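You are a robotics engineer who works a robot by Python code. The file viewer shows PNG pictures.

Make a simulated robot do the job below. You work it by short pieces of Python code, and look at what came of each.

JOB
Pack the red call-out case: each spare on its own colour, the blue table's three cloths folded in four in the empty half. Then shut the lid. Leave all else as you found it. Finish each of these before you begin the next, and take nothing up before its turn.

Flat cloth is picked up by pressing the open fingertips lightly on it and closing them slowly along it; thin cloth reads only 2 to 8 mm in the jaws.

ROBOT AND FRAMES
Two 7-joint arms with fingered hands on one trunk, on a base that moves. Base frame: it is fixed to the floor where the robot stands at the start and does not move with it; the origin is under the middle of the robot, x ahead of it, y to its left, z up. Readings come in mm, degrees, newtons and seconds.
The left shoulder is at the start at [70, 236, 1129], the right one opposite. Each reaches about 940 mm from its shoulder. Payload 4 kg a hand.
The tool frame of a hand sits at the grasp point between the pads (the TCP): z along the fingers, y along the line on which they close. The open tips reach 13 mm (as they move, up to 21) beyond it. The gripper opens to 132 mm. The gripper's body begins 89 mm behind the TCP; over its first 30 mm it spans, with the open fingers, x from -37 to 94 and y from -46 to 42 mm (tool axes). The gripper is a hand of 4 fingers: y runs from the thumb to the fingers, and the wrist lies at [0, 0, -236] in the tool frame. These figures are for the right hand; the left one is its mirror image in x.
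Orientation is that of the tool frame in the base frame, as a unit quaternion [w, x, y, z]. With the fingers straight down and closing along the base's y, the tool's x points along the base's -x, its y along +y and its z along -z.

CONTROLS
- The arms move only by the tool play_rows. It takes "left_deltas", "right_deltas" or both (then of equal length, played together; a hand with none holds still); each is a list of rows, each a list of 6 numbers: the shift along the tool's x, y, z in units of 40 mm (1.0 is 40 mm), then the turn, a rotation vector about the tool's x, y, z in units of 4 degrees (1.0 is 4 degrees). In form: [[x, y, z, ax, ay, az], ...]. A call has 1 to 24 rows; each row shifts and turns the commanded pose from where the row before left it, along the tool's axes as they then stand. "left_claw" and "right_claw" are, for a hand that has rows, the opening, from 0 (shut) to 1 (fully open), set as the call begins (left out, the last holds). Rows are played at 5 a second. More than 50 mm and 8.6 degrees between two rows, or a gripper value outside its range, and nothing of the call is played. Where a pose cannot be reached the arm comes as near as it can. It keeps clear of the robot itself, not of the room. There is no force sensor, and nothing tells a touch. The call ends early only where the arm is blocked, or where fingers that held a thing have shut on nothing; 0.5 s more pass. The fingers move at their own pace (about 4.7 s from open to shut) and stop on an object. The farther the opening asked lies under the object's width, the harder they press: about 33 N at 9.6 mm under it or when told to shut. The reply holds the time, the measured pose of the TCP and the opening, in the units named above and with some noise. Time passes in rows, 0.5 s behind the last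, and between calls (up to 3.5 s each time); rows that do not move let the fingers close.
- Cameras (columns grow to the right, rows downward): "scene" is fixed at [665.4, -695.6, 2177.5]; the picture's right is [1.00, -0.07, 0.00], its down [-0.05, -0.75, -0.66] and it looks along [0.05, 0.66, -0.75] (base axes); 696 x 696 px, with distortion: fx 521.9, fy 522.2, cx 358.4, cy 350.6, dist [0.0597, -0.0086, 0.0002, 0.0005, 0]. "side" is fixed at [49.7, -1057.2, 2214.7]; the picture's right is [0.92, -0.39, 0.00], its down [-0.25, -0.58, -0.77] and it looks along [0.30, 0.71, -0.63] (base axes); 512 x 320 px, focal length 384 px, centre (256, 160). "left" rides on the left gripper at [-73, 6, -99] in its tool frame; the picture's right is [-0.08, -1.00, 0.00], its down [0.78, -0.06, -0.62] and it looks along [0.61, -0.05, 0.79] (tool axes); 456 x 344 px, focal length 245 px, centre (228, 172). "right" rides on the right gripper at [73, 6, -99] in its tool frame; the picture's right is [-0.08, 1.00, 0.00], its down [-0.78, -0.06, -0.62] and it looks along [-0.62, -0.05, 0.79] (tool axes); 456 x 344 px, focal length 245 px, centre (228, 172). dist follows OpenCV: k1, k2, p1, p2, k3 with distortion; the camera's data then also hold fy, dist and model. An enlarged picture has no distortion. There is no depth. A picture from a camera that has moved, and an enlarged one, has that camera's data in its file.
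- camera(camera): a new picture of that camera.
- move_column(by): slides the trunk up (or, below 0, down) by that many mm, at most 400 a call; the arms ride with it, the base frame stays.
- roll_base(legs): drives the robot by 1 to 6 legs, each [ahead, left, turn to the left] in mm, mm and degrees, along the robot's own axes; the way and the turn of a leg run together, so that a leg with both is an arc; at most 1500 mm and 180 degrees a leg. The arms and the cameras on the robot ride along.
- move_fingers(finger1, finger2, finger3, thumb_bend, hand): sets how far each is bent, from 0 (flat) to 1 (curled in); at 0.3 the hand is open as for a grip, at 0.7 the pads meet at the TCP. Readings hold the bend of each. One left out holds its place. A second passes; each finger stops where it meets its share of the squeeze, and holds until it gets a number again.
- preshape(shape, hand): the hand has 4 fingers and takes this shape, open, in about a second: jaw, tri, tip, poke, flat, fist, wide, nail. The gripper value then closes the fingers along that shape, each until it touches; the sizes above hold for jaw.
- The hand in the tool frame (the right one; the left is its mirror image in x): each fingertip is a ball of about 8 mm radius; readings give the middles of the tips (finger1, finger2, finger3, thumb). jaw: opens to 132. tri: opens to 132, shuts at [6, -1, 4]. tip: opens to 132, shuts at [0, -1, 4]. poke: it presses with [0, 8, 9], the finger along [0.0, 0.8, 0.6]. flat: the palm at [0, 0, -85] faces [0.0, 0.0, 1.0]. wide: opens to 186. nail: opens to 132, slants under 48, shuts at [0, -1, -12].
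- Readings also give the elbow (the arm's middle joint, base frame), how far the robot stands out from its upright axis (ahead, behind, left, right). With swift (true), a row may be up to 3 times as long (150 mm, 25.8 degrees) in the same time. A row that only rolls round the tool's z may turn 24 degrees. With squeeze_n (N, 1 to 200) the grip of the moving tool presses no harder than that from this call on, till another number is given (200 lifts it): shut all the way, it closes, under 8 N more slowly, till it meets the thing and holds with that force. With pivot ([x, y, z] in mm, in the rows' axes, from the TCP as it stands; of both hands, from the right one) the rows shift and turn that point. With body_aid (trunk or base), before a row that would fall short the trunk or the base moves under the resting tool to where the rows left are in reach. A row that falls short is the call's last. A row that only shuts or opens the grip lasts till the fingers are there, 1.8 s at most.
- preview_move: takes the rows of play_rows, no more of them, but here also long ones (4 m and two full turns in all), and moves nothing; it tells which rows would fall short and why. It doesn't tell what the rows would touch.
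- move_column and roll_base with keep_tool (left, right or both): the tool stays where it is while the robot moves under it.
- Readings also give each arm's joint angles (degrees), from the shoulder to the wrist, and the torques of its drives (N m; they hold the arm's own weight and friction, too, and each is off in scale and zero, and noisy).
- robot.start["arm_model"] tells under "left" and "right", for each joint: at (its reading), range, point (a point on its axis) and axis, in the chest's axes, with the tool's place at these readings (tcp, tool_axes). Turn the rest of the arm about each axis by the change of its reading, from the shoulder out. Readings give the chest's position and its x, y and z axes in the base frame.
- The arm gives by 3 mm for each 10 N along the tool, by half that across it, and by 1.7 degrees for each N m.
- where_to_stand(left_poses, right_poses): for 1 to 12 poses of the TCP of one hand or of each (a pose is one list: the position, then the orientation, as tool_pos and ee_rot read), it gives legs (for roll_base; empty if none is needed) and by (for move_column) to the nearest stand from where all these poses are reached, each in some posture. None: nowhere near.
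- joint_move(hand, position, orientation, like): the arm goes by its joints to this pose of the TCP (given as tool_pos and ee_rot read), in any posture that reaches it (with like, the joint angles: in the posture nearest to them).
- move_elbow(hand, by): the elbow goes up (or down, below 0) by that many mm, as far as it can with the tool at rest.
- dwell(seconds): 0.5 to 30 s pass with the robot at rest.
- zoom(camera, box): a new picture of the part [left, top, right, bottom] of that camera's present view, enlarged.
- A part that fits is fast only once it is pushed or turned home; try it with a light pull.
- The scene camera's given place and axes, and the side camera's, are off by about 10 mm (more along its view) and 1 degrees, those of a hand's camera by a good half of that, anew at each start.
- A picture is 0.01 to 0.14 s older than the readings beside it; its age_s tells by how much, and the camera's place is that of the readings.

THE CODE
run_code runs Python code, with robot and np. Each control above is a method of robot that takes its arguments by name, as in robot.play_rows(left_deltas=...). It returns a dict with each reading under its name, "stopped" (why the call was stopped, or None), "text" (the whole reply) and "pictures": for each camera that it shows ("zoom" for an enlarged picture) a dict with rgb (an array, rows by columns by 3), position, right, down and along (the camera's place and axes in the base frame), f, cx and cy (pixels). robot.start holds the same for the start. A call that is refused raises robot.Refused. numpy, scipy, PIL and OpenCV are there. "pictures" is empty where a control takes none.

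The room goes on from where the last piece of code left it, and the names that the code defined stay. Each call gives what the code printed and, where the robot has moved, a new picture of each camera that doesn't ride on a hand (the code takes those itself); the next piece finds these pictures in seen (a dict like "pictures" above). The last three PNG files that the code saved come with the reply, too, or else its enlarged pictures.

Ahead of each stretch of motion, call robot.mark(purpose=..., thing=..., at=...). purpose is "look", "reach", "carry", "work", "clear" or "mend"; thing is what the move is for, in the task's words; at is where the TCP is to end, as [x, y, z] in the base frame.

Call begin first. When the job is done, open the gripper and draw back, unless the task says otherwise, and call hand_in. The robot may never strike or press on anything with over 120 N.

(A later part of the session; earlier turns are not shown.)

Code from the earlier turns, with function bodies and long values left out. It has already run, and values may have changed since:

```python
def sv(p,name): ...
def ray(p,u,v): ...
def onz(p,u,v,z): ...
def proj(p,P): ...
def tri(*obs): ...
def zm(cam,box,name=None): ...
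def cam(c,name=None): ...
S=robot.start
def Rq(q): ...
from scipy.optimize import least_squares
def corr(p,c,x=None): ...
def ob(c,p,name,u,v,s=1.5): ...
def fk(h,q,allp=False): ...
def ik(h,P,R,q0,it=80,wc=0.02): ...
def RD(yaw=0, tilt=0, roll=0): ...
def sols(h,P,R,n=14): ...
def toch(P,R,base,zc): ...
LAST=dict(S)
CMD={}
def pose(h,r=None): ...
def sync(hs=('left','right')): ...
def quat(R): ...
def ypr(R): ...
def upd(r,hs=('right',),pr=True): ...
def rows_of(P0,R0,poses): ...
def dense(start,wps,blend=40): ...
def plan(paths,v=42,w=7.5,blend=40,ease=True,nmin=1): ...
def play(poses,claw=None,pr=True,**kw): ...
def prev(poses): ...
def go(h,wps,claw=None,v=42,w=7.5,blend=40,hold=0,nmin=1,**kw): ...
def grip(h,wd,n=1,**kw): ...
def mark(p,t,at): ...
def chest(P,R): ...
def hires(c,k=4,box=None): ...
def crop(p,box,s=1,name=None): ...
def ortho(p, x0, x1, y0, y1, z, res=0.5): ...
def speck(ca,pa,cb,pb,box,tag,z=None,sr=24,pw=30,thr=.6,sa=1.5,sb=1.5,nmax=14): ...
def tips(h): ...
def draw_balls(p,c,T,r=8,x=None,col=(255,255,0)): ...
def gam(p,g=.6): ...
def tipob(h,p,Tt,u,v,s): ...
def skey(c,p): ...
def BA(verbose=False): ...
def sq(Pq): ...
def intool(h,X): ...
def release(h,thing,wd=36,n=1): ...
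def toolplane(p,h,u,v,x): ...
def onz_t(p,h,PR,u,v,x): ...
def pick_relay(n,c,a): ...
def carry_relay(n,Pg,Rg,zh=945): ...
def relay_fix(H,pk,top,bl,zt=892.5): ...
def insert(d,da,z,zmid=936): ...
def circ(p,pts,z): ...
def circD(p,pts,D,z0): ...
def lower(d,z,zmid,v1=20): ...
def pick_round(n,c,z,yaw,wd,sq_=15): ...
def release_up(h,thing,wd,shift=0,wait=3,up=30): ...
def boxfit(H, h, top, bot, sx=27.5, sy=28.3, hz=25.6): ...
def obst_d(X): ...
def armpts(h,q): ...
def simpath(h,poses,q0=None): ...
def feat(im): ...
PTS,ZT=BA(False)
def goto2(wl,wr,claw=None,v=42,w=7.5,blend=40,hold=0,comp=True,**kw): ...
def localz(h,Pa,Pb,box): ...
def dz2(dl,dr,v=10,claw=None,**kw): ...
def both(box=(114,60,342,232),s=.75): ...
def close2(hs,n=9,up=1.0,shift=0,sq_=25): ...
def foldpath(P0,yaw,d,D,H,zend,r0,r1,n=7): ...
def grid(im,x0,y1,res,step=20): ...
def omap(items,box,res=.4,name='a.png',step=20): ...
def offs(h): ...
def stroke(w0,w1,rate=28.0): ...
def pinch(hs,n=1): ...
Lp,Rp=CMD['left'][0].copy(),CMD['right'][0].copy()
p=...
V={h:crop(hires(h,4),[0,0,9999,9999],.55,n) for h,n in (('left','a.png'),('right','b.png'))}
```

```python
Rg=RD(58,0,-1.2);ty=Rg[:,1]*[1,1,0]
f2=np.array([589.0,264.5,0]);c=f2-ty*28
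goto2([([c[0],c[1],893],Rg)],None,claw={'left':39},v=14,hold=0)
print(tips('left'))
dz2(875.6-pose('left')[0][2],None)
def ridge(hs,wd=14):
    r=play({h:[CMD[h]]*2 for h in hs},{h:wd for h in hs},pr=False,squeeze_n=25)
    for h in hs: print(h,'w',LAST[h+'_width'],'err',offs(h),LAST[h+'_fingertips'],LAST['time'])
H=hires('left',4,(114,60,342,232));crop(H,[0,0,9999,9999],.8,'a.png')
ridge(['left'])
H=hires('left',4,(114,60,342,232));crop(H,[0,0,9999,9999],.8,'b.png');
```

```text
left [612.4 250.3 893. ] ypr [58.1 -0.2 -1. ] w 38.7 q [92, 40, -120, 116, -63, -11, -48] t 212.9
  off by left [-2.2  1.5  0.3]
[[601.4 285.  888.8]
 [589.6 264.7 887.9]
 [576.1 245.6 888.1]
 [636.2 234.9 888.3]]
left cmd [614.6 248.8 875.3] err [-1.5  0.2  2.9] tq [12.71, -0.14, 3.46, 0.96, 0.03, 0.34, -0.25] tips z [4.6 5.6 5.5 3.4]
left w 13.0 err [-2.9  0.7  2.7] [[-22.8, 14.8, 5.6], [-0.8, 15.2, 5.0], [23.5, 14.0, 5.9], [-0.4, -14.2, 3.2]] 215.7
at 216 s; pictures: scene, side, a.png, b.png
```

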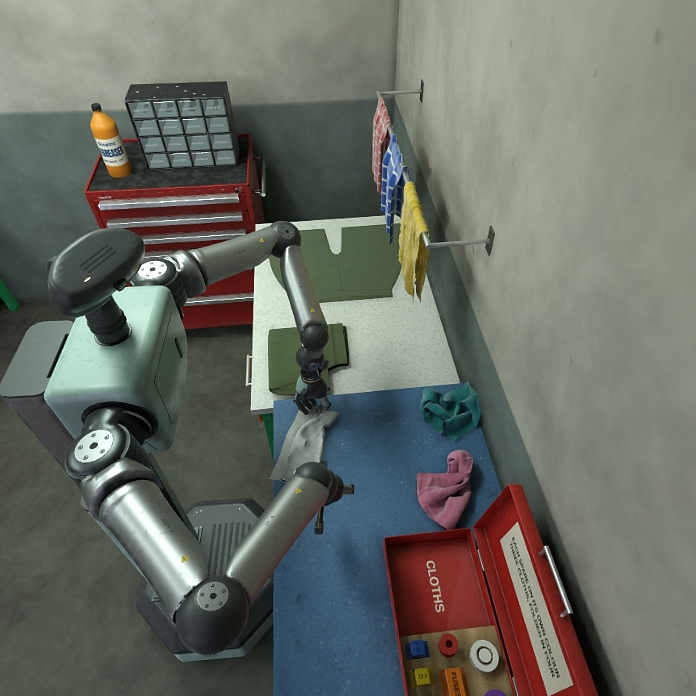

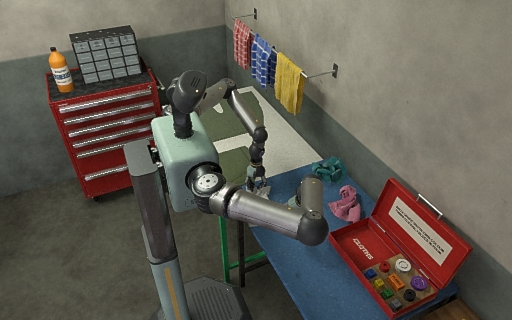

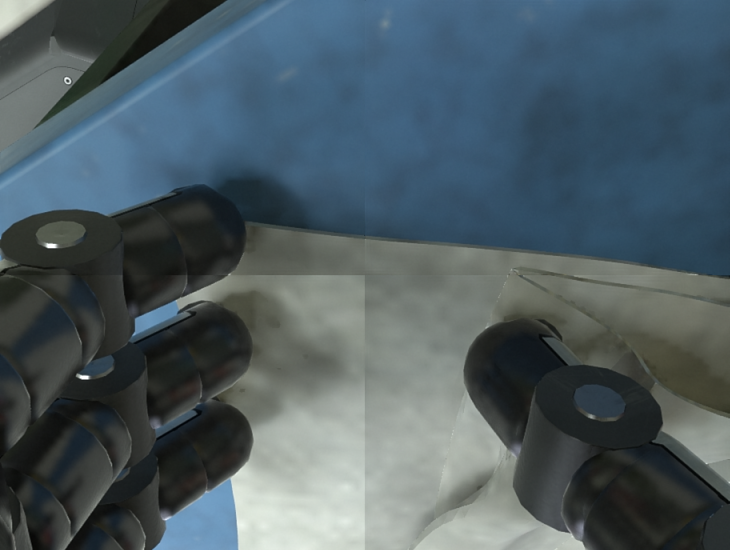

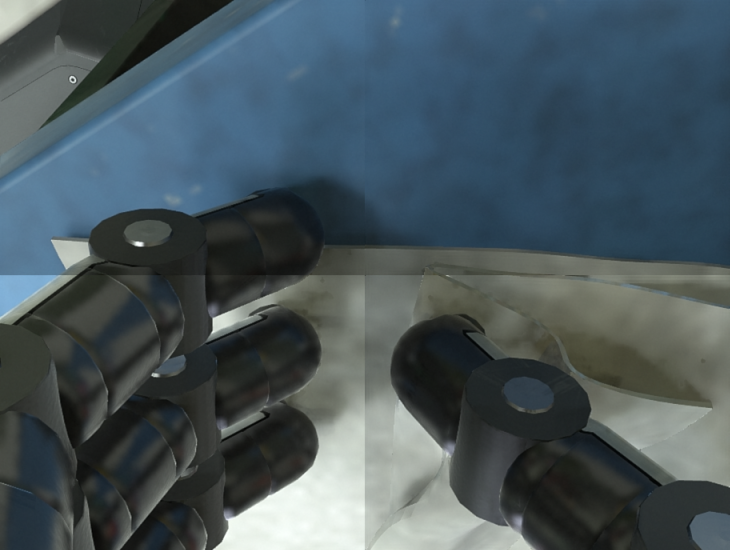

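```python
P,R=CMD['left']
Rg=RD(10,0,-0.9);ty=Rg[:,1]*[1,1,0]
c=np.array([585,280,0.])-ty*30
p=plan({'left':[(P+[0,0,22],R),([c[0]+2,c[1]-1.5,903],Rg)]},v=14,w=7,blend=8);print(prev(p))
play(p,{'left':44})
print(tips('left'))
H=hires('left',4);omap([(H,'left',866)],(500,700,150,320),res=.25,name='a.png',step=10)
```

```text
every row is in reach
left fingertips at the last pose, as now bent (base frame): [[610.0, 269.0, 898.0], [588.0, 266.0, 898.0], [565.0, 262.0, 897.0], [593.0, 236.0, 900.0]]
left [590.2 249.8 902.6] ypr [10.  -0.  -0.8] w 42.9 q [95, 39, -124, 122, -62, -12, -91] t 218.1
  off by left [-2.   0.8 -0.4]
[[608.2 283.  896.7]
 [585.3 279.9 898.4]
 [561.7 275.  897.7]
 [595.5 218.7 898.4]]
at 218 s; pictures: scene, side, a.png
```

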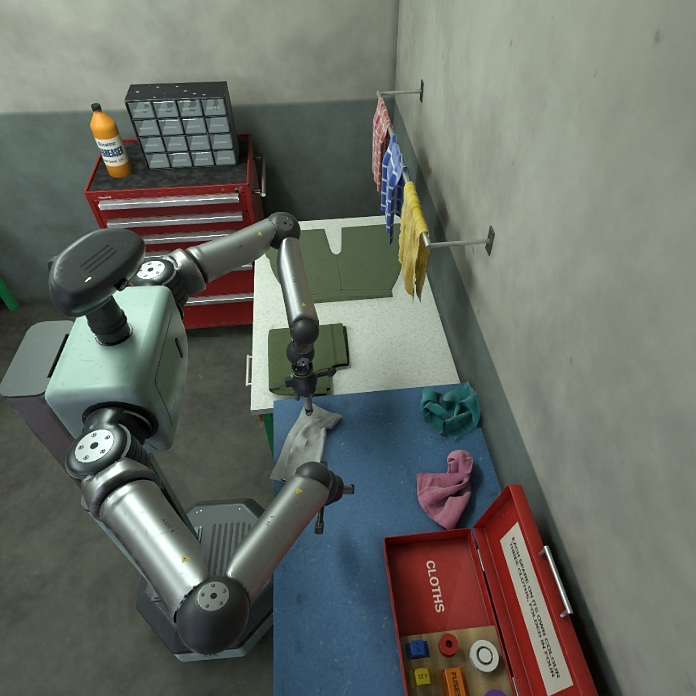

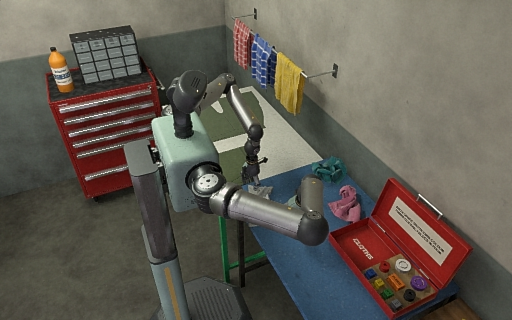

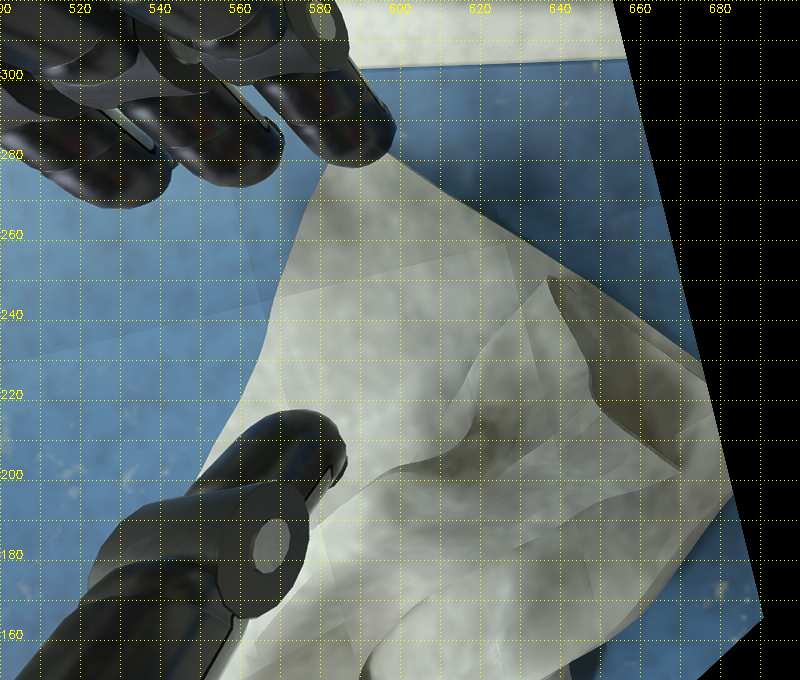

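```python
Rg=RD(6,0,-0.7);ty=Rg[:,1]*[1,1,0];c=np.array([589,279,0.])-ty*30
o=offs('left')
go('left',[(np.array([c[0],c[1],886])-o,Rg),(np.array([c[0],c[1],874.3])-o,Rg)],v=9,blend=3);print(offs('left'),LAST['left_joint torques'])
ridge(['left'])
H=hires('left',4,(114,60,342,232));crop(H,[0,0,9999,9999],.8,'b.png');
```

```text
left [592.6 249.  876.2] ypr [ 6.  -0.1 -0.3] w 43.1 q [92, 38, -126, 119, -59, -14, -97] t 219.3
  off by left [-1.5  0.7  1.5]
[-1.5  0.7  1.5] [13.56, -0.98, 3.92, 0.5, 0.27, 0.12, -0.24]
left w 11.4 err [-1.8  1.1  0.1] [[-22.7, 8.5, 2.8], [0.3, 11.9, 2.7], [23.0, 6.9, 3.3], [-0.4, -6.4, 0.2]] 220.8
at 221 s; pictures: scene, side, b.png
```

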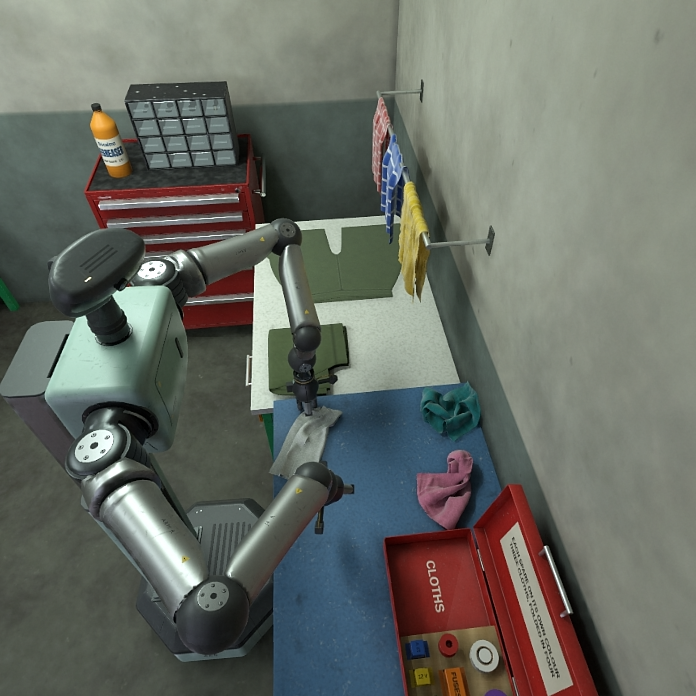

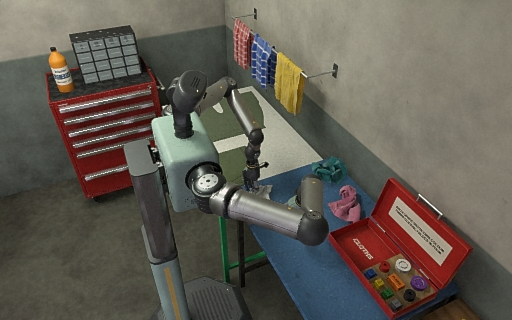

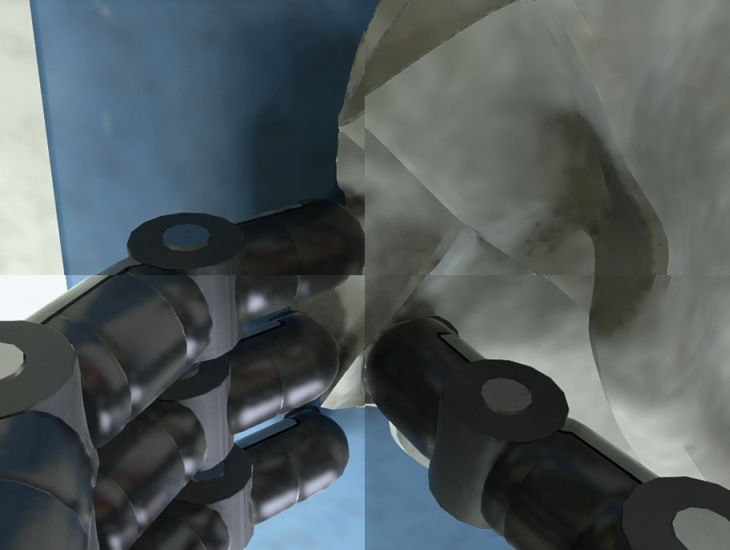

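```python
P,R=CMD['left']
go('left',[(P+[0,0,3],R),(P+[2,-8,70],R)],claw=0,v=10,blend=2,squeeze_n=25)
print(LAST['left_fingertips']);cam('right','a.png')
p=plan({'left':[([610,200,1080],RD(40)),([650,150,1265],RD(90))]},v=28,w=7);print(prev(p))
```

```text
left [594.3 241.8 945.3] ypr [ 6.  -0.1 -0.3] w 0.0 q [101, 39, -122, 125, -65, -8, -91] t 223.6
  off by left [-1.8  1.5  0.6]
[[-23.0, -9.5, -1.1], [0.4, 14.2, 8.4], [22.8, -8.7, -0.2], [-0.1, 4.8, -2.5]]
every row is in reach
left fingertips at the last pose, as now bent (base frame): [[657.0, 176.0, 1266.0], [634.0, 153.0, 1257.0], [657.0, 130.0, 1265.0], [643.0, 153.0, 1267.0]]
at 224 s; pictures: scene, side, a.png
```

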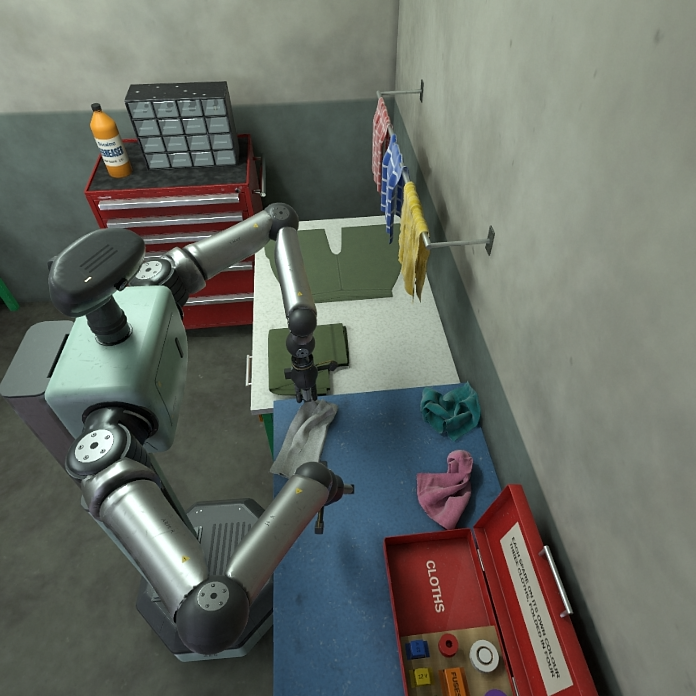

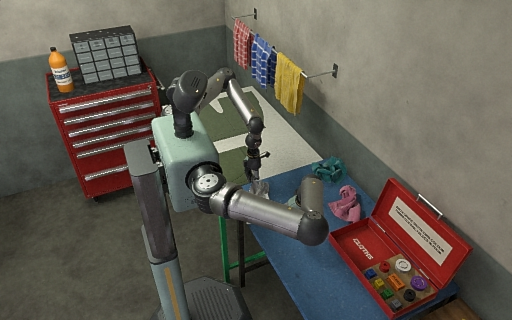

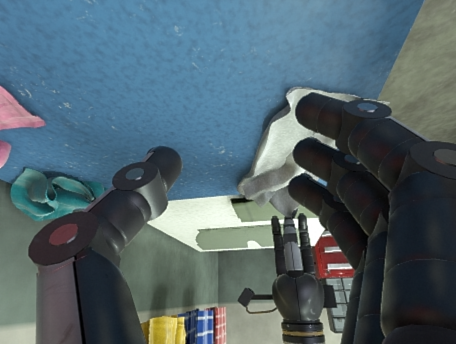

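```python
p=plan({'left':[([610,200,1080],RD(40)),([650,150,1265],RD(90))],'right':[([645,-80,1005],RD(88,45)),([650,-60,1010],RD(90,60))]},v=26,w=7);t=prev(p);print(t)
assert t.startswith('every')
for h in p: p[h]+=[p[h][-1]]*3
play(p)
def look3(P,rs=50,hs='right'):
    u,v=proj(corr(S['pictures']['scene'],'scene'),P);a=zm('scene',[u-80,v-80,u+80,v+80],'a.png')
    u,v=proj(corr(S['pictures']['side'],'side'),P);b=zm('side',[u-64,v-50,u+64,v+50]);b=crop(b,[0,0,999,999],2,'b.png')
    c=crop(hires(hs,3) if False else hires(hs,4),[0,0,9999,9999],.55,'c.png');return a,b,c
za,zb,zc=look3([650,150,1050])
```

```text
every row is in reach
left fingertips at the last pose, as now bent (base frame): [[657.0, 176.0, 1266.0], [634.0, 153.0, 1257.0], [657.0, 130.0, 1265.0], [643.0, 153.0, 1267.0]]
right fingertips at the last pose, as now bent (base frame): [[614.0, -66.0, 988.0], [613.0, -53.0, 1008.0], [614.0, -43.0, 1028.0], [687.0, -55.0, 1009.0]]
left [ 647.8  153.5 1264.8] ypr [90.  -0.1 -0.1] w 0.0 q [143, 24, -116, 111, -70, 44, -6] t 228.2
right [ 648.5  -58.8 1010.2] ypr [90.  59.9  0.2] w 55.2 q [82, 65, -111, 111, -21, 29, -40] t 228.2
  off by left [-2.2  3.5 -0.2]
at 228 s; pictures: scene, side, a.png, b.png, c.png
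```

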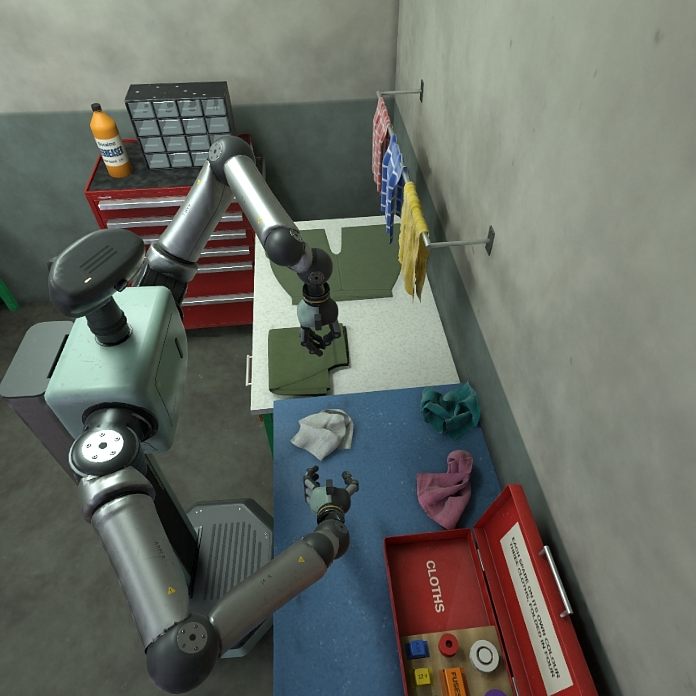

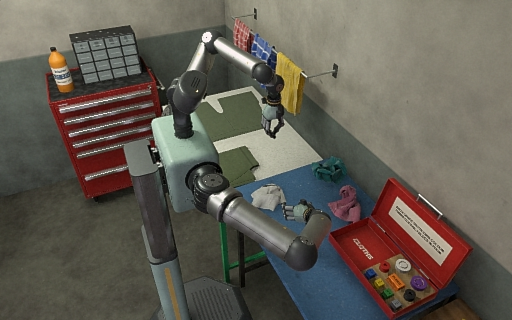

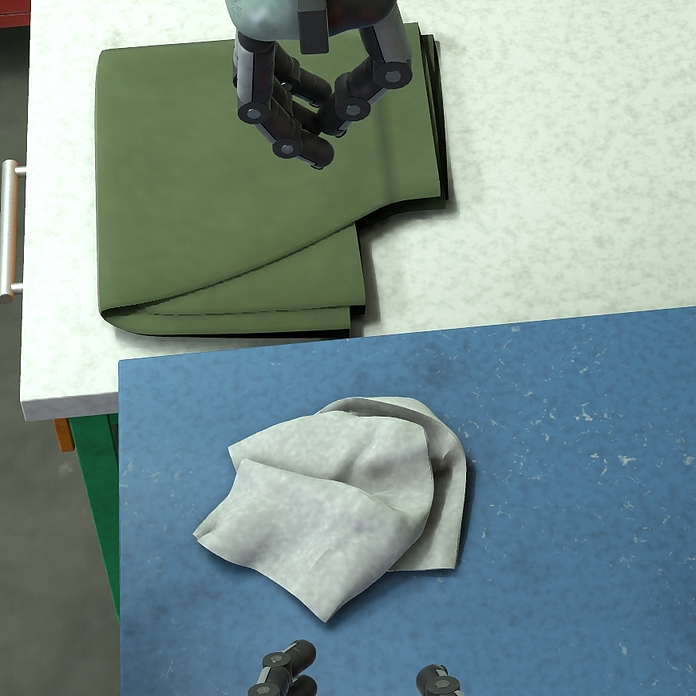

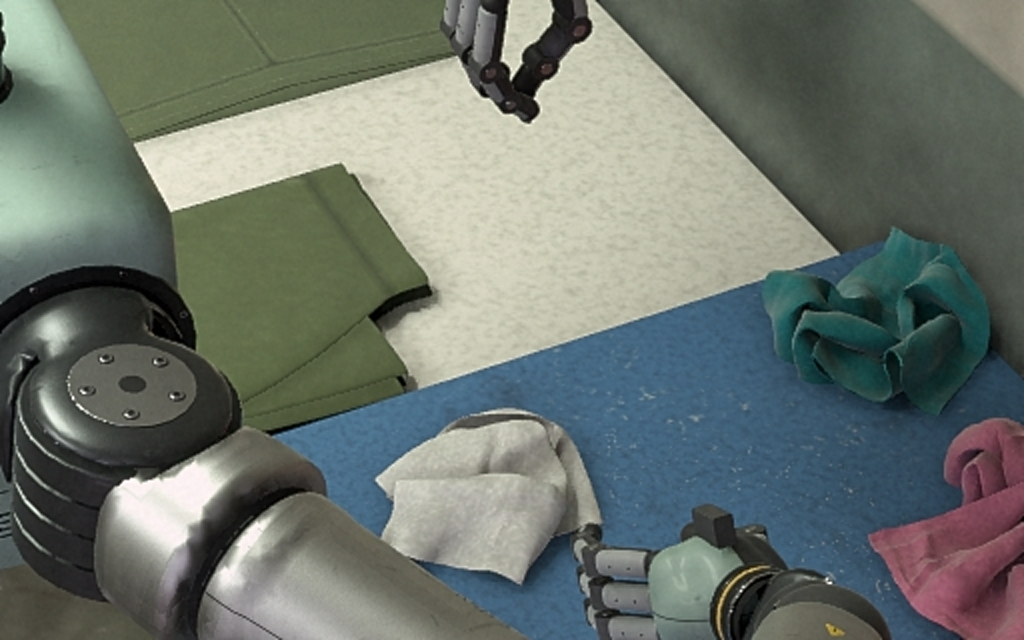

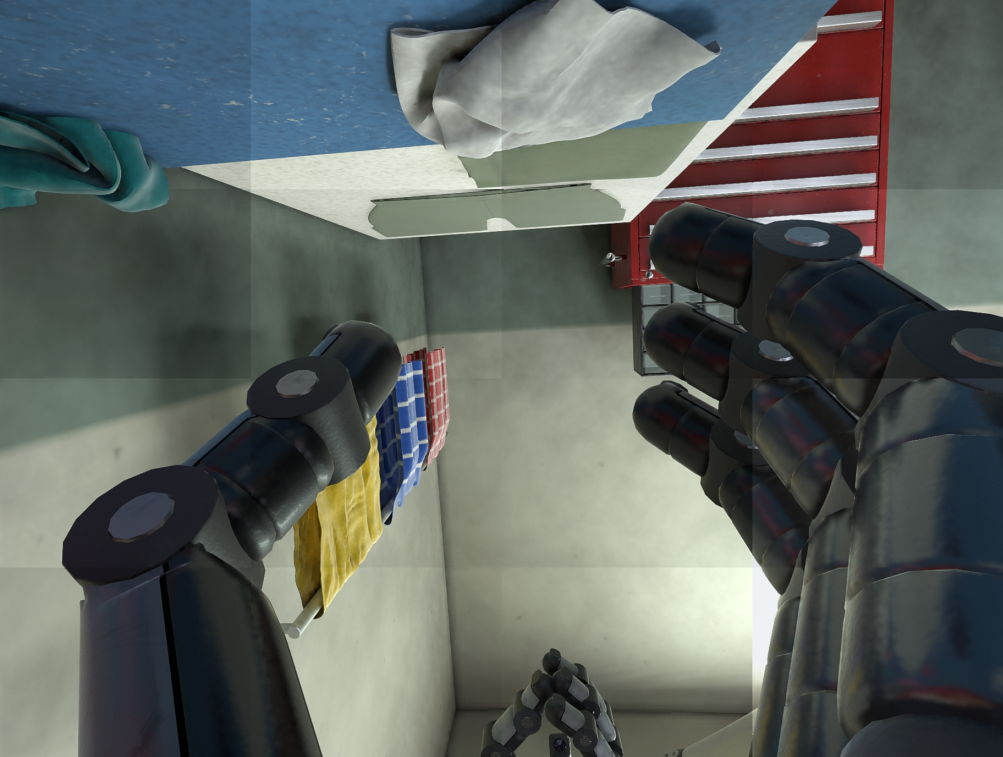

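```python
print(LAST['left_fingertips'])
a=zm('scene',[280,390,370,480],'a.png')
u,v=proj(corr(cam('left'),'left'),[610,190,870]);print(u,v)
b=hires('left',6,(u-76,max(0,v-57),u+76,v+57));sv(b,'b.png')
c=hires('right',6,(170,0,322,114));sv(c,'c.png')
```

```text
[[-23.1, 1.8, 3.3], [-0.3, 8.7, 7.4], [22.6, 2.1, 5.2], [0.6, -5.3, 1.3]]
209.43362921618413 15.328325855866211
at 228 s; pictures: a.png, b.png, c.png
```

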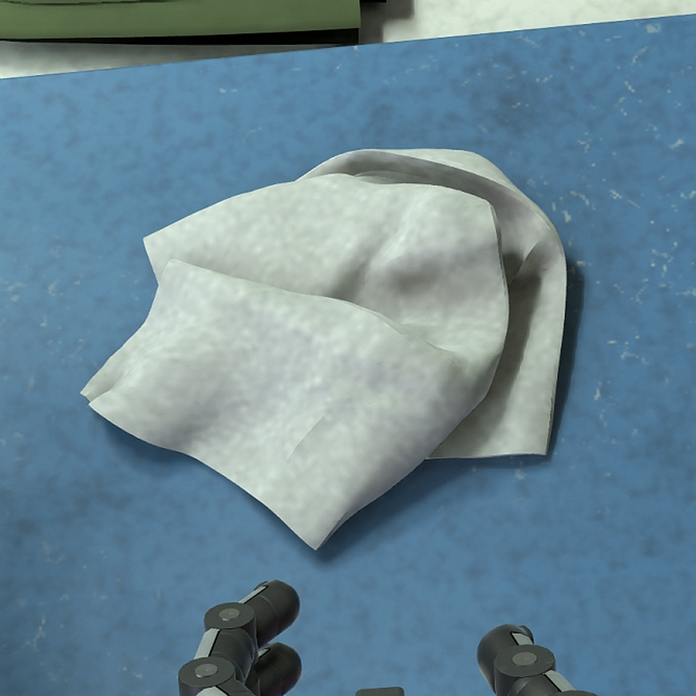

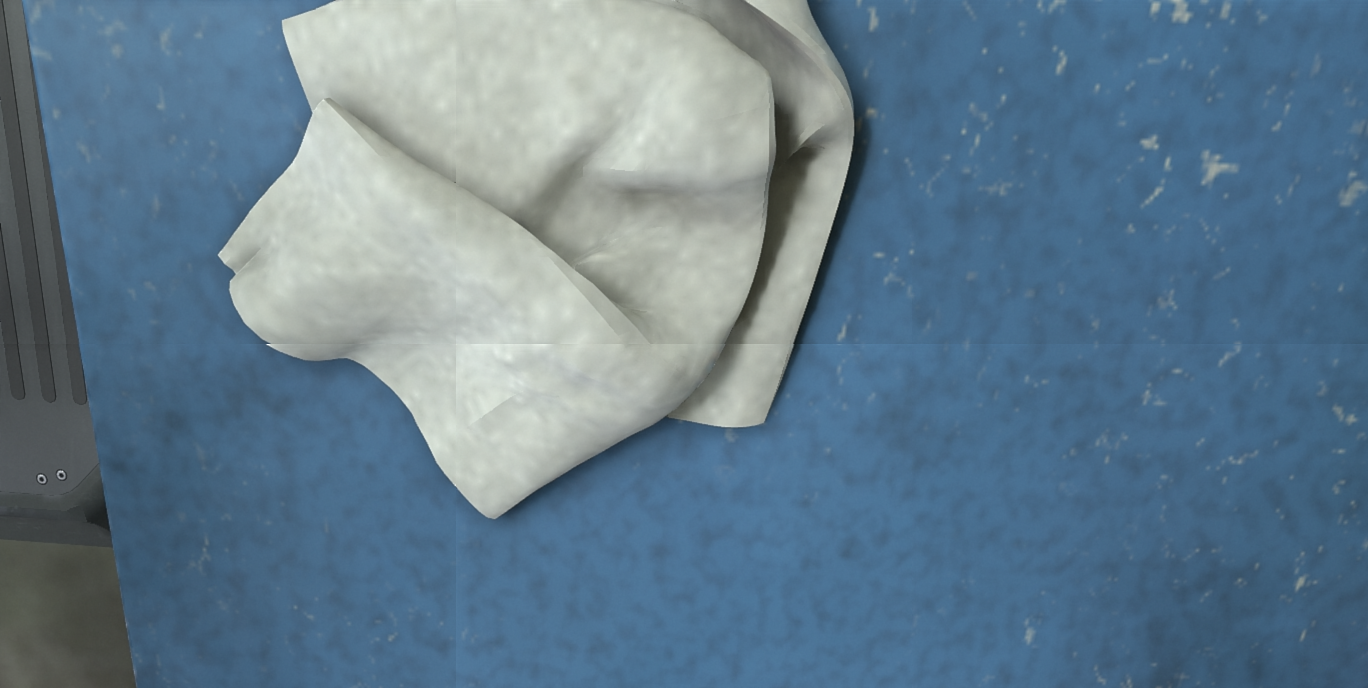

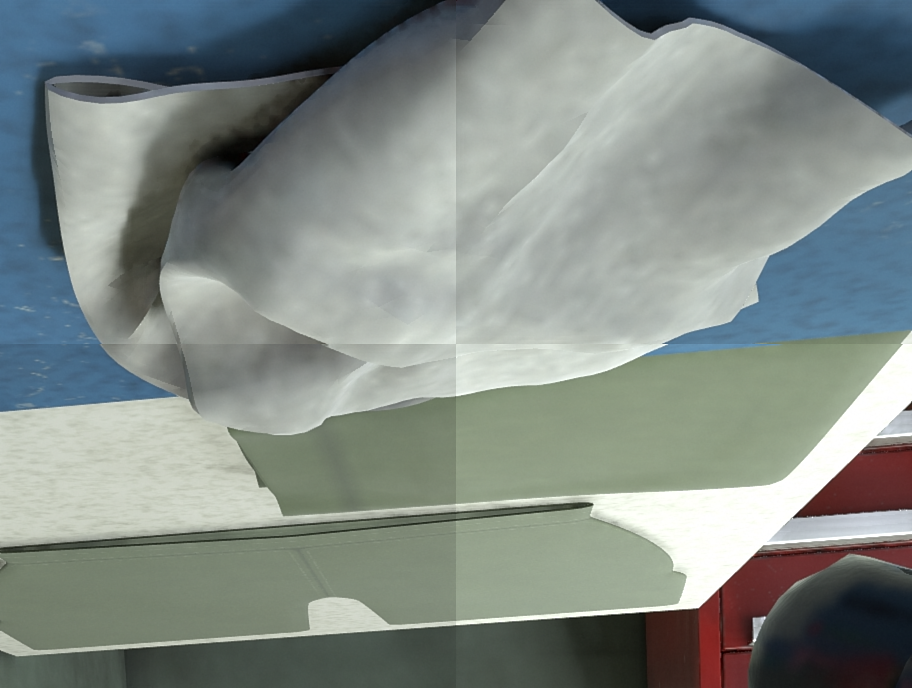

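```python
A=corr(a,'scene');Bc=corr(b,'left');C=corr(zc,'right')
print('corner',tri((A,80,393),(Bc,218,256),(C,719,47)),tri((A,80,393),(C,719,47)),tri((Bc,218,256),(C,719,47)))
print('crease',tri((A,89,404),(Bc,231,285)))
print('fold1',tri((A,172,260),(Bc,326,99),(C,654,96)))
print('fold2',tri((A,143,238),(Bc,283,21),(C,652,108)))
print('fold3',tri((A,547,455),(Bc,765,422),(C,391,29)))
print('fold4',tri((A,318,549),(Bc,492,519)))
d=hires('right',6,(260,0,336,57));sv(d,'a.png');print(d['rgb'].shape)
e=zm('side',[246,176,292,216],'b.png')
```

```text
corner (array([536.1, 141.9, 868.6]), [0.7, 0.9, 0.6]) (array([536. , 140.7, 869.6]), [0.1, 0.1]) (array([536.3, 142.3, 868.9]), [0.7, 0.7])
crease (array([540. , 134.9, 870.3]), [0.6, 0.6])
fold1 (array([568.5, 187.5, 878.3]), [4.7, 4.5, 7.9])
fold2 (array([560.1, 203.7, 877.8]), [0.4, 1.6, 1.8])
fold3 (array([709.2, 104.1, 862.6]), [0.1, 2.9, 3.0])
fold4 (array([623.2,  67.6, 868.6]), [0.2, 0.2])
(344, 456, 3)
at 228 s; pictures: a.png, b.png
```

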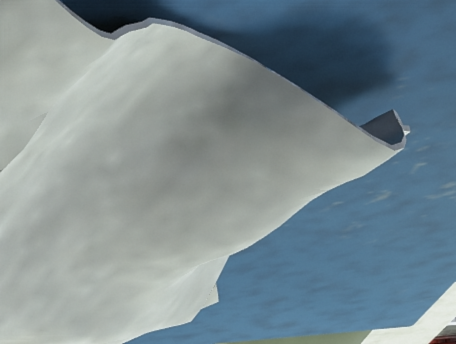

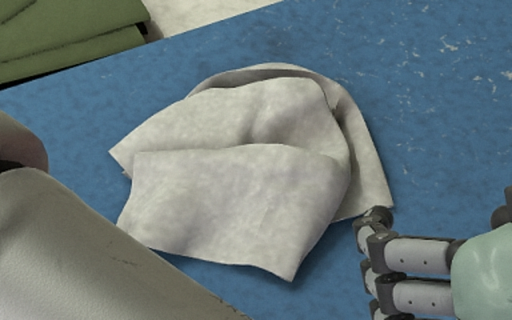

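```python
def edge3d(pa,pts,pb,poly):
    poly=np.array(poly,float);t=np.linspace(0,len(poly)-1,300);pp=np.c_[np.interp(t,np.arange(len(poly)),poly[:,0]),np.interp(t,np.arange(len(poly)),poly[:,1])]
    for u,v in pts:
        best=min((tri((pa,u,v),(pb,*q)) for q in pp),key=lambda r:r[1][0]+0*r[1][1]);print((u,v),*best)
D=corr(d,'right')
edge3d(D,[(400,149),(350,118),(300,85),(250,56),(200,33),(155,21),(112,36)],Bc,[(231,285),(235,312),(268,345),(310,360),(347,358),(385,380),(413,415),(440,467),(492,519)])
edge3d(D,[(370,168),(325,193),(280,225),(232,254)],Bc,[(218,256),(260,203),(296,160),(315,108),(326,99)])
```

```text
(400, 149) [541.5 129.2 877.7] [1.2, 1.2]
(350, 118) [552.5 119.5 875.6] [0.1, 0.1]
(300, 85) [562.7 115.3 870.9] [0.0, 0.0]
(250, 56) [571.8 114.5 865.6] [0.0, 0.0]
(200, 33) [581.4 111.  862.6] [0.0, 0.0]
(155, 21) [590.6 104.3 863.1] [0.0, 0.0]
(112, 36) [599.7  94.5 869.4] [0.0, 0.0]
(370, 168) [540.5 146.2 874.5] [0.0, 0.0]
(325, 193) [547.3 153.5 875.8] [0.0, 0.0]
(280, 225) [554.6 161.4 878.5] [0.0, 0.0]
(232, 254) [562.8 169.8 880.6] [0.0, 0.0]
at 228 s; pictures: none, as the robot has not moved
```

```python
Rg=RD(226,0,-40);dirn=np.array([np.cos(np.radians(-44)),np.sin(np.radians(-44)),0]);print(Rg[:,2],Rg[:,1])
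G=np.array([567+5,140.5-4,863.5+29])
pre=G-dirn*42+[0,0,18]
p=plan({'left':[([590,175,1050],RD(170,0,-15)),(pre+[0,0,30]-dirn*10,Rg),(pre,Rg)]},v=30,w=7.5);t=prev(p);print(t,len(p['left']))
print([ (np.round(q).astype(int).tolist(),int(e),int(m)) for q,e,m in simpath('left',p['left'])[::4]])
print(robot.preview_move(left_deltas=rows_of(*CMD['left'],p['left'][::2]+[(pre,Rg),(G,Rg)]))['text'])
```

```text
[ 0.5 -0.4 -0.8] [ 0.6 -0.5  0.6]
left hand would fall short: row 18 (row 18: joint 4 at its end (1 is at the shoulder); short by 12.0 mm and 6.0 degrees; another posture of the arm reaches the last pose; with body_aid the robot looks for a place from which the rows are in reach)
left fingertips at the last pose, as now bent (base frame): [[527.0, 148.0, 909.0], [547.0, 160.0, 910.0], [559.0, 181.0, 908.0], [538.0, 169.0, 906.0]] 22
[([141, 24, -115, 111, -70, 43, -1], 0, 13), ([130, 32, -112, 119, -68, 33, 31], 0, 16), ([117, 40, -110, 127, -65, 19, 59], 0, 17), ([102, 51, -108, 134, -60, 1, 81], 0, 9), ([78, 65, -103, 143, -46, -28, 88], 0, 0), ([43, 69, -99, 141, -1, -46, 59], 0, 2)]
left hand would fall short: row 10 (row 10: joint 4 at its end (1 is at the shoulder); short by 26.0 mm and 14.0 degrees; another posture of the arm reaches the last pose; with body_aid the robot looks for a place from which the rows are in reach)
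left fingertips at the last pose, as now bent (base frame): [[557.0, 119.0, 891.0], [578.0, 131.0, 892.0], [589.0, 151.0, 890.0], [568.0, 140.0, 888.0]]
at 228 s; pictures: scene, side
```

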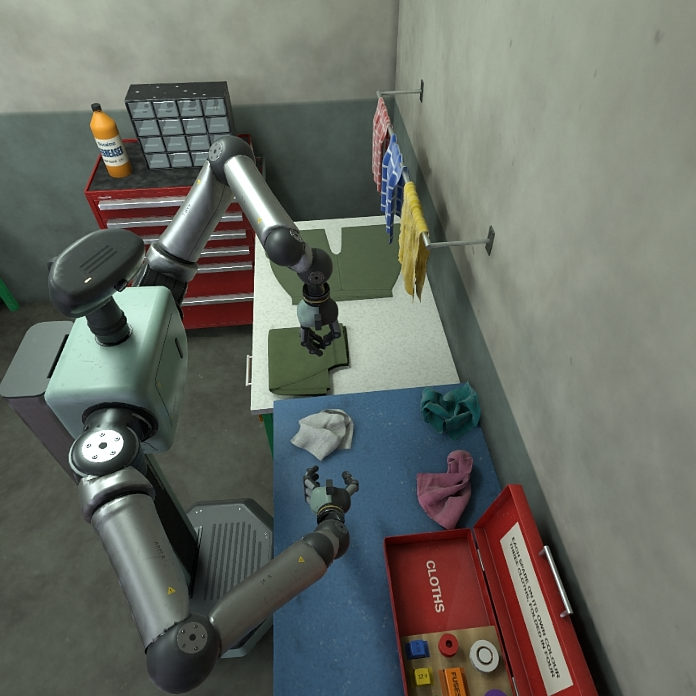

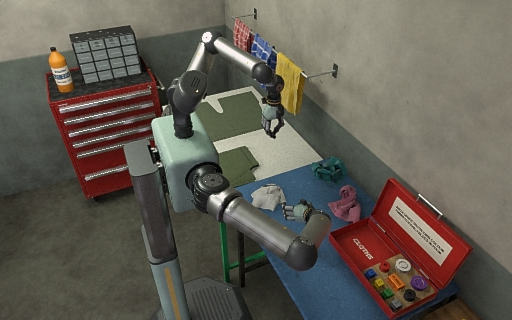

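```python
for up,back in ((80,0),(100,0),(0,80)):
    sv_=list(LAST['chest position']);LAST['chest position']=[sv_[0]-back,sv_[1],sv_[2]+up]
    print(up,back,[(np.round(q).astype(int).tolist(),int(e),int(m)) for q,e,m in simpath('left',[(P+np.array([-back,0,up])*max(0,1-i/12),R) for i,(P,R) in enumerate(p['left']+[(G,Rg)]*2)])[-12::3]])
    LAST['chest position']=sv_
```

```text
80 0 [([88, 50, -109, 128, -56, -10, 72], 0, 15), ([69, 61, -103, 133, -41, -27, 72], 0, 10), ([44, 66, -99, 134, -9, -39, 58], 0, 10), ([28, 61, -95, 126, 10, -38, 47], 0, 17)]
100 0 [([85, 50, -109, 127, -55, -12, 69], 0, 17), ([65, 60, -103, 131, -39, -28, 68], 0, 13), ([41, 65, -98, 130, -6, -38, 55], 0, 13), ([26, 60, -94, 123, 11, -37, 46], 0, 21)]
0 80 [([101, 46, -108, 119, -60, 7, 72], 0, 24), ([87, 57, -102, 128, -51, -12, 83], 0, 15), ([68, 64, -98, 134, -34, -31, 85], 0, 10), ([52, 63, -95, 130, -17, -38, 74], 0, 13)]
at 228 s; pictures: none, as the robot has not moved
```

```python
mark('mend','white cloth',G)
upd(robot.move_column(by=80),('left','right'))
for h in ('left','right'): r=upd(robot.preshape(shape='tip',hand=h),(h,));print(r[h+'_fingertips'])
sync()
p=plan({'left':[([590,175,1080],RD(170,0,-15)),(pre+[0,0,30]-dirn*10,Rg),(pre,Rg)]},v=32,w=7.5);t=prev(p);print(t,len(p['left']))
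assert t.startswith('every')
play(p,{'left':32});print(LAST['left_fingertips'],tips('left'))
H=hires('left',4);HL3=H;crop(H,[0,0,9999,9999],.6,'a.png');crop(hires('right',4),[0,0,9999,9999],.55,'b.png');
```

```text
left [ 648.4  153.3 1344.3] ypr [90.  -0.1 -0.1] w 0.0 q [143, 24, -116, 111, -70, 44, -5] t 229.7
right [ 649.3  -58.7 1089.9] ypr [89.9 59.9  0.1] w 55.2 q [82, 65, -112, 111, -21, 29, -39] t 229.7
left [ 648.2  153.1 1344.8] ypr [90.  -0.1 -0.1] w 132.0 q [144, 24, -116, 111, -70, 44, -5] t 230.6
[[-22.3, 99.4, -9.7], [-0.2, 72.4, 6.5], [22.0, 99.5, -10.4], [0.0, -70.0, 5.9]]
right [ 649.2  -59.  1090.5] ypr [89.9 59.9 -0.1] w 132.0 q [82, 65, -112, 111, -21, 29, -39] t 231.5
[[24.0, 96.7, -6.3], [-0.1, 72.7, 5.7], [-22.6, 96.4, -6.5], [-0.1, -74.0, 5.2]]
every row is in reach
left fingertips at the last pose, as now bent (base frame): [[576.0, 100.0, 985.0], [585.0, 123.0, 954.0], [608.0, 133.0, 985.0], [502.0, 204.0, 858.0]] 22
left [541.9 165.1 910.3] ypr [-134.3   -0.   -40. ] w 32.6 q [49, 58, -121, 126, 19, -39, 52] t 237.0
[[-22.2, 102.9, -13.6], [0.3, 23.3, 5.3], [23.1, 102.0, -12.0], [-0.8, -26.4, 3.2]] [[576.6 100.2 986.8]
 [557.3 150.5 921.2]
 [608.4 132.4 985. ]
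 [528.3 177.2 890.9]]
at 237 s; pictures: scene, side, a.png, b.png
```

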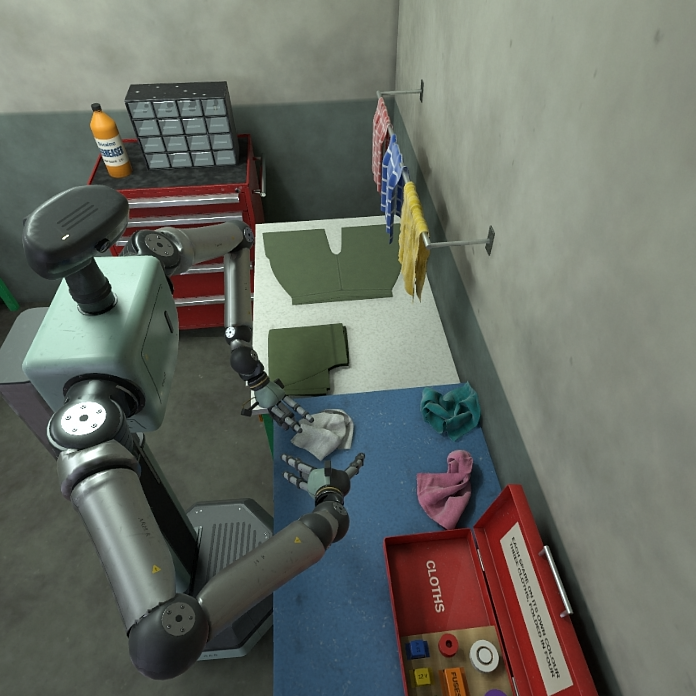

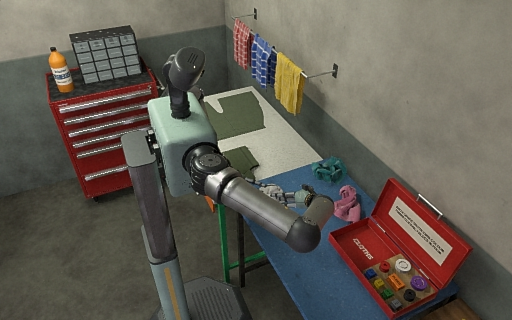

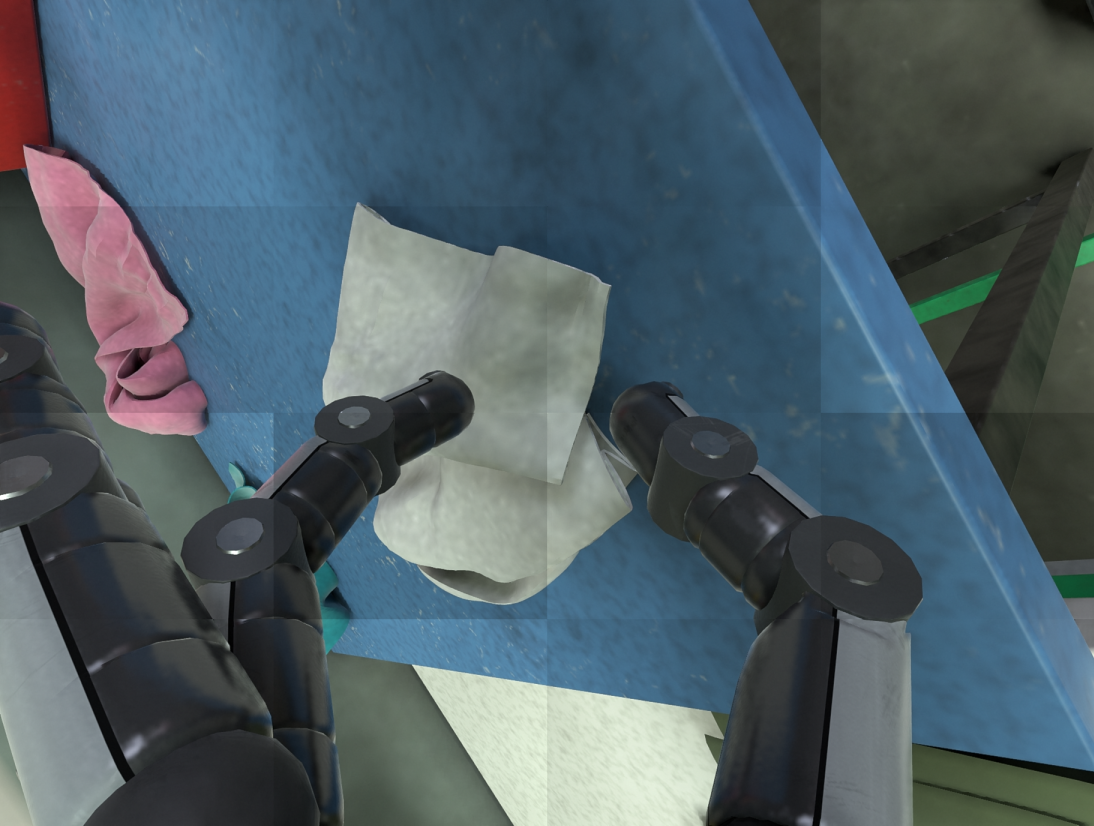

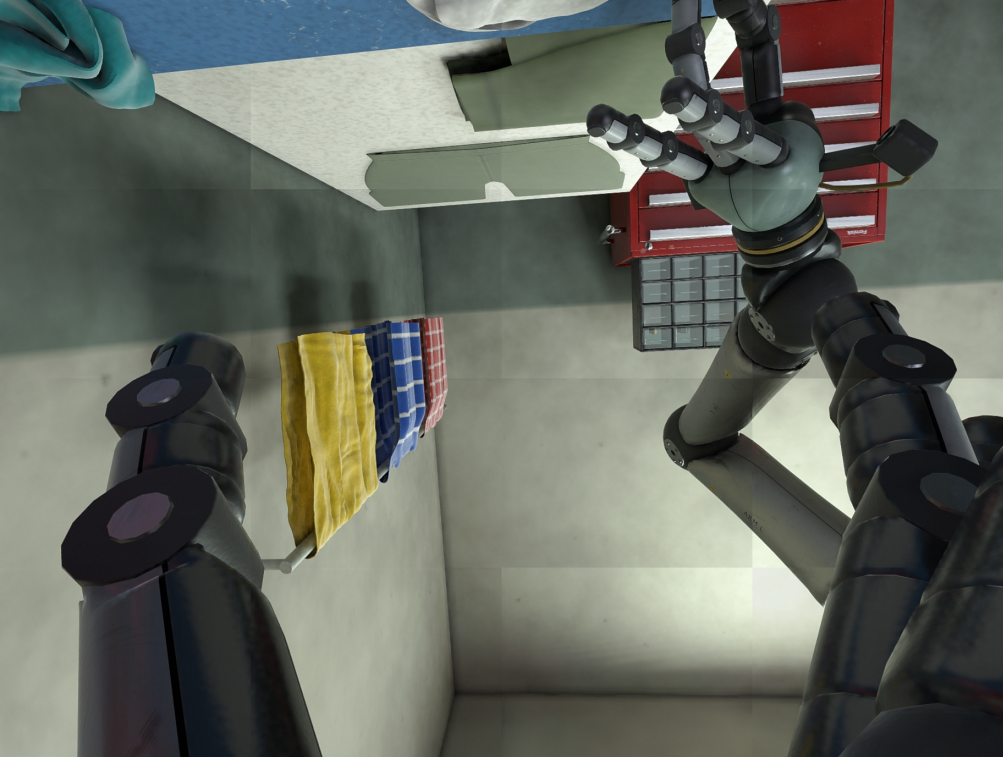

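```python
def localfix(h,H,box,ref=None,**kw):
    ref=ref or hires('scene',6,(270,370,502,602))
    out=speck(h,H,'scene',ref,box,None,nmax=40,sr=30,thr=.5,pw=26,**kw);a=corr(H,h)
    rs=[(ray(a,*proj(a,P)),P+d) for mx,P,d in out]
    def f(x): return np.concatenate([((o+x)+dd*(ZT-o[2]-x[2])/dd[2]-Q)[:2] for (o,dd),Q in rs])
    s=least_squares(f,np.zeros(3),loss='soft_l1',f_scale=.5);print(h,'scene minus arm',s.x,'n',len(rs),'mad',np.median(abs(s.fun)).round(2));return s.x
dl=localfix('left',HL3,(490,720,-30,260))
q=corr(crop(HL3,[0,0,9999,9999],.6),'left');q['position']=q['position']+dl
print(tri((q,610,286),(A,80,393)),tri((q,560,484),(A,172,260)),tri((q,632,510),(A,143,238)),tri((q,358,203),(A,318,549)))
print([proj(q,P) for P in ([536,142,869],[547,153,876],[563,170,881],[552,120,876])])
crop(HL3,[800,380,1200,900],2,'a.png');
```

```text
None 3 [-8.4 -1.1  0. ] [9.9 5.3 0. ]
left scene minus arm [-41.9   6.   56.4] n 3 mad 0.26
(array([538.9, 145. , 871.7]), [5.6, 5.6]) (array([575.7, 193.9, 904.1]), [16.5, 16.5]) (array([562.9, 216.4, 888.8]), [17.2, 17.2]) (array([626.6,  56.2, 895.4]), [4.5, 4.5])
[array([619.4, 258.7]), array([603. , 301.8]), array([589.5, 358.4]), array([553.8, 230.8])]
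at 237 s; pictures: a.png
```

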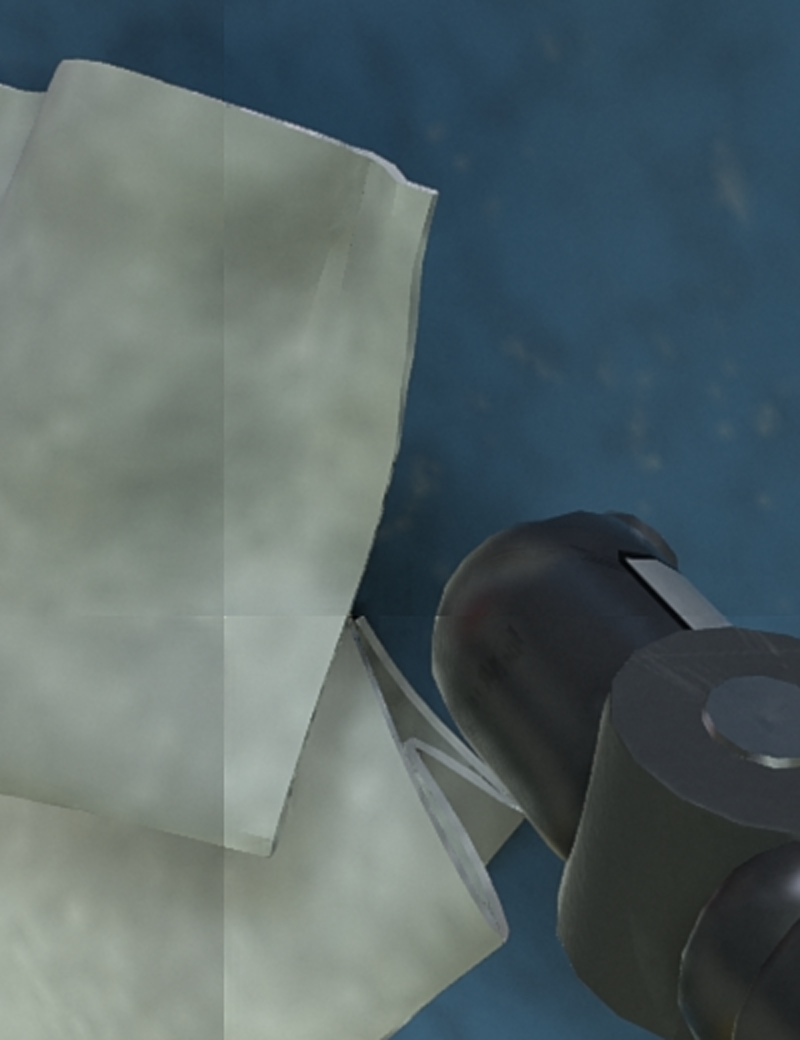

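```python
q=corr(crop(HL3,[0,0,9999,9999],.6),'left')
def ptfix(q,prs,prior=(-4,4,-7),sp=5):
    def f(x): return np.r_[np.concatenate([np.cross(ray(q,u,v)[1],np.array(P)-q['position']-x)/s for P,u,v,s in prs]),(x-prior)/sp]
    s=least_squares(f,np.array(prior,float));print('scene minus arm',s.x,np.round(s.fun,1));return s.x
dl=ptfix(q,[([536,142,869],610,286,1.5),([560,204,878],632,510,2),([623,67.6,868.6],358,203,2),([887,11,863],188,320,6)])
q['position']=q['position']+dl
print(tri((q,560,484),(A,172,260)),tri((q,637,475),(corr(e,'side'),122,172)))
```

```text
scene minus arm [-3.8 -3.  -1.9] [-0.3 -0.3 -0.2  0.3  0.2  0.4 -0.5 -0.4 -0.5  0.3  0.8  0.1  0.  -1.4  1. ]
(array([572.2, 185.9, 887.7]), [0.3, 0.3]) (array([566.9, 198.1, 862.4]), [0.7, 0.7])
at 237 s; pictures: none, as the robot has not moved
```

```python
G=np.array([570.8,143.5,889.]);o=offs('left')
go('left',[(G-dirn*38-o,Rg)],v=8);print(offs('left'),LAST['left_joint torques'],tips('left')[3])
H=hires('left',4,(171,90,342,232));sv(H,'a.png');zm('scene',[275,400,335,460],'b.png');
```

```text
left [543.4 169.4 889.5] ypr [-134.3    0.1  -40. ] w 32.3 q [48, 57, -120, 122, 20, -36, 52] t 238.1
[ 0.  -1.1  0.3] [7.51, 5.38, 2.8, 4.89, 0.9, 0.62, -0.17] [531.8 181.4 870.9]
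at 238 s; pictures: scene, side, a.png, b.png
```

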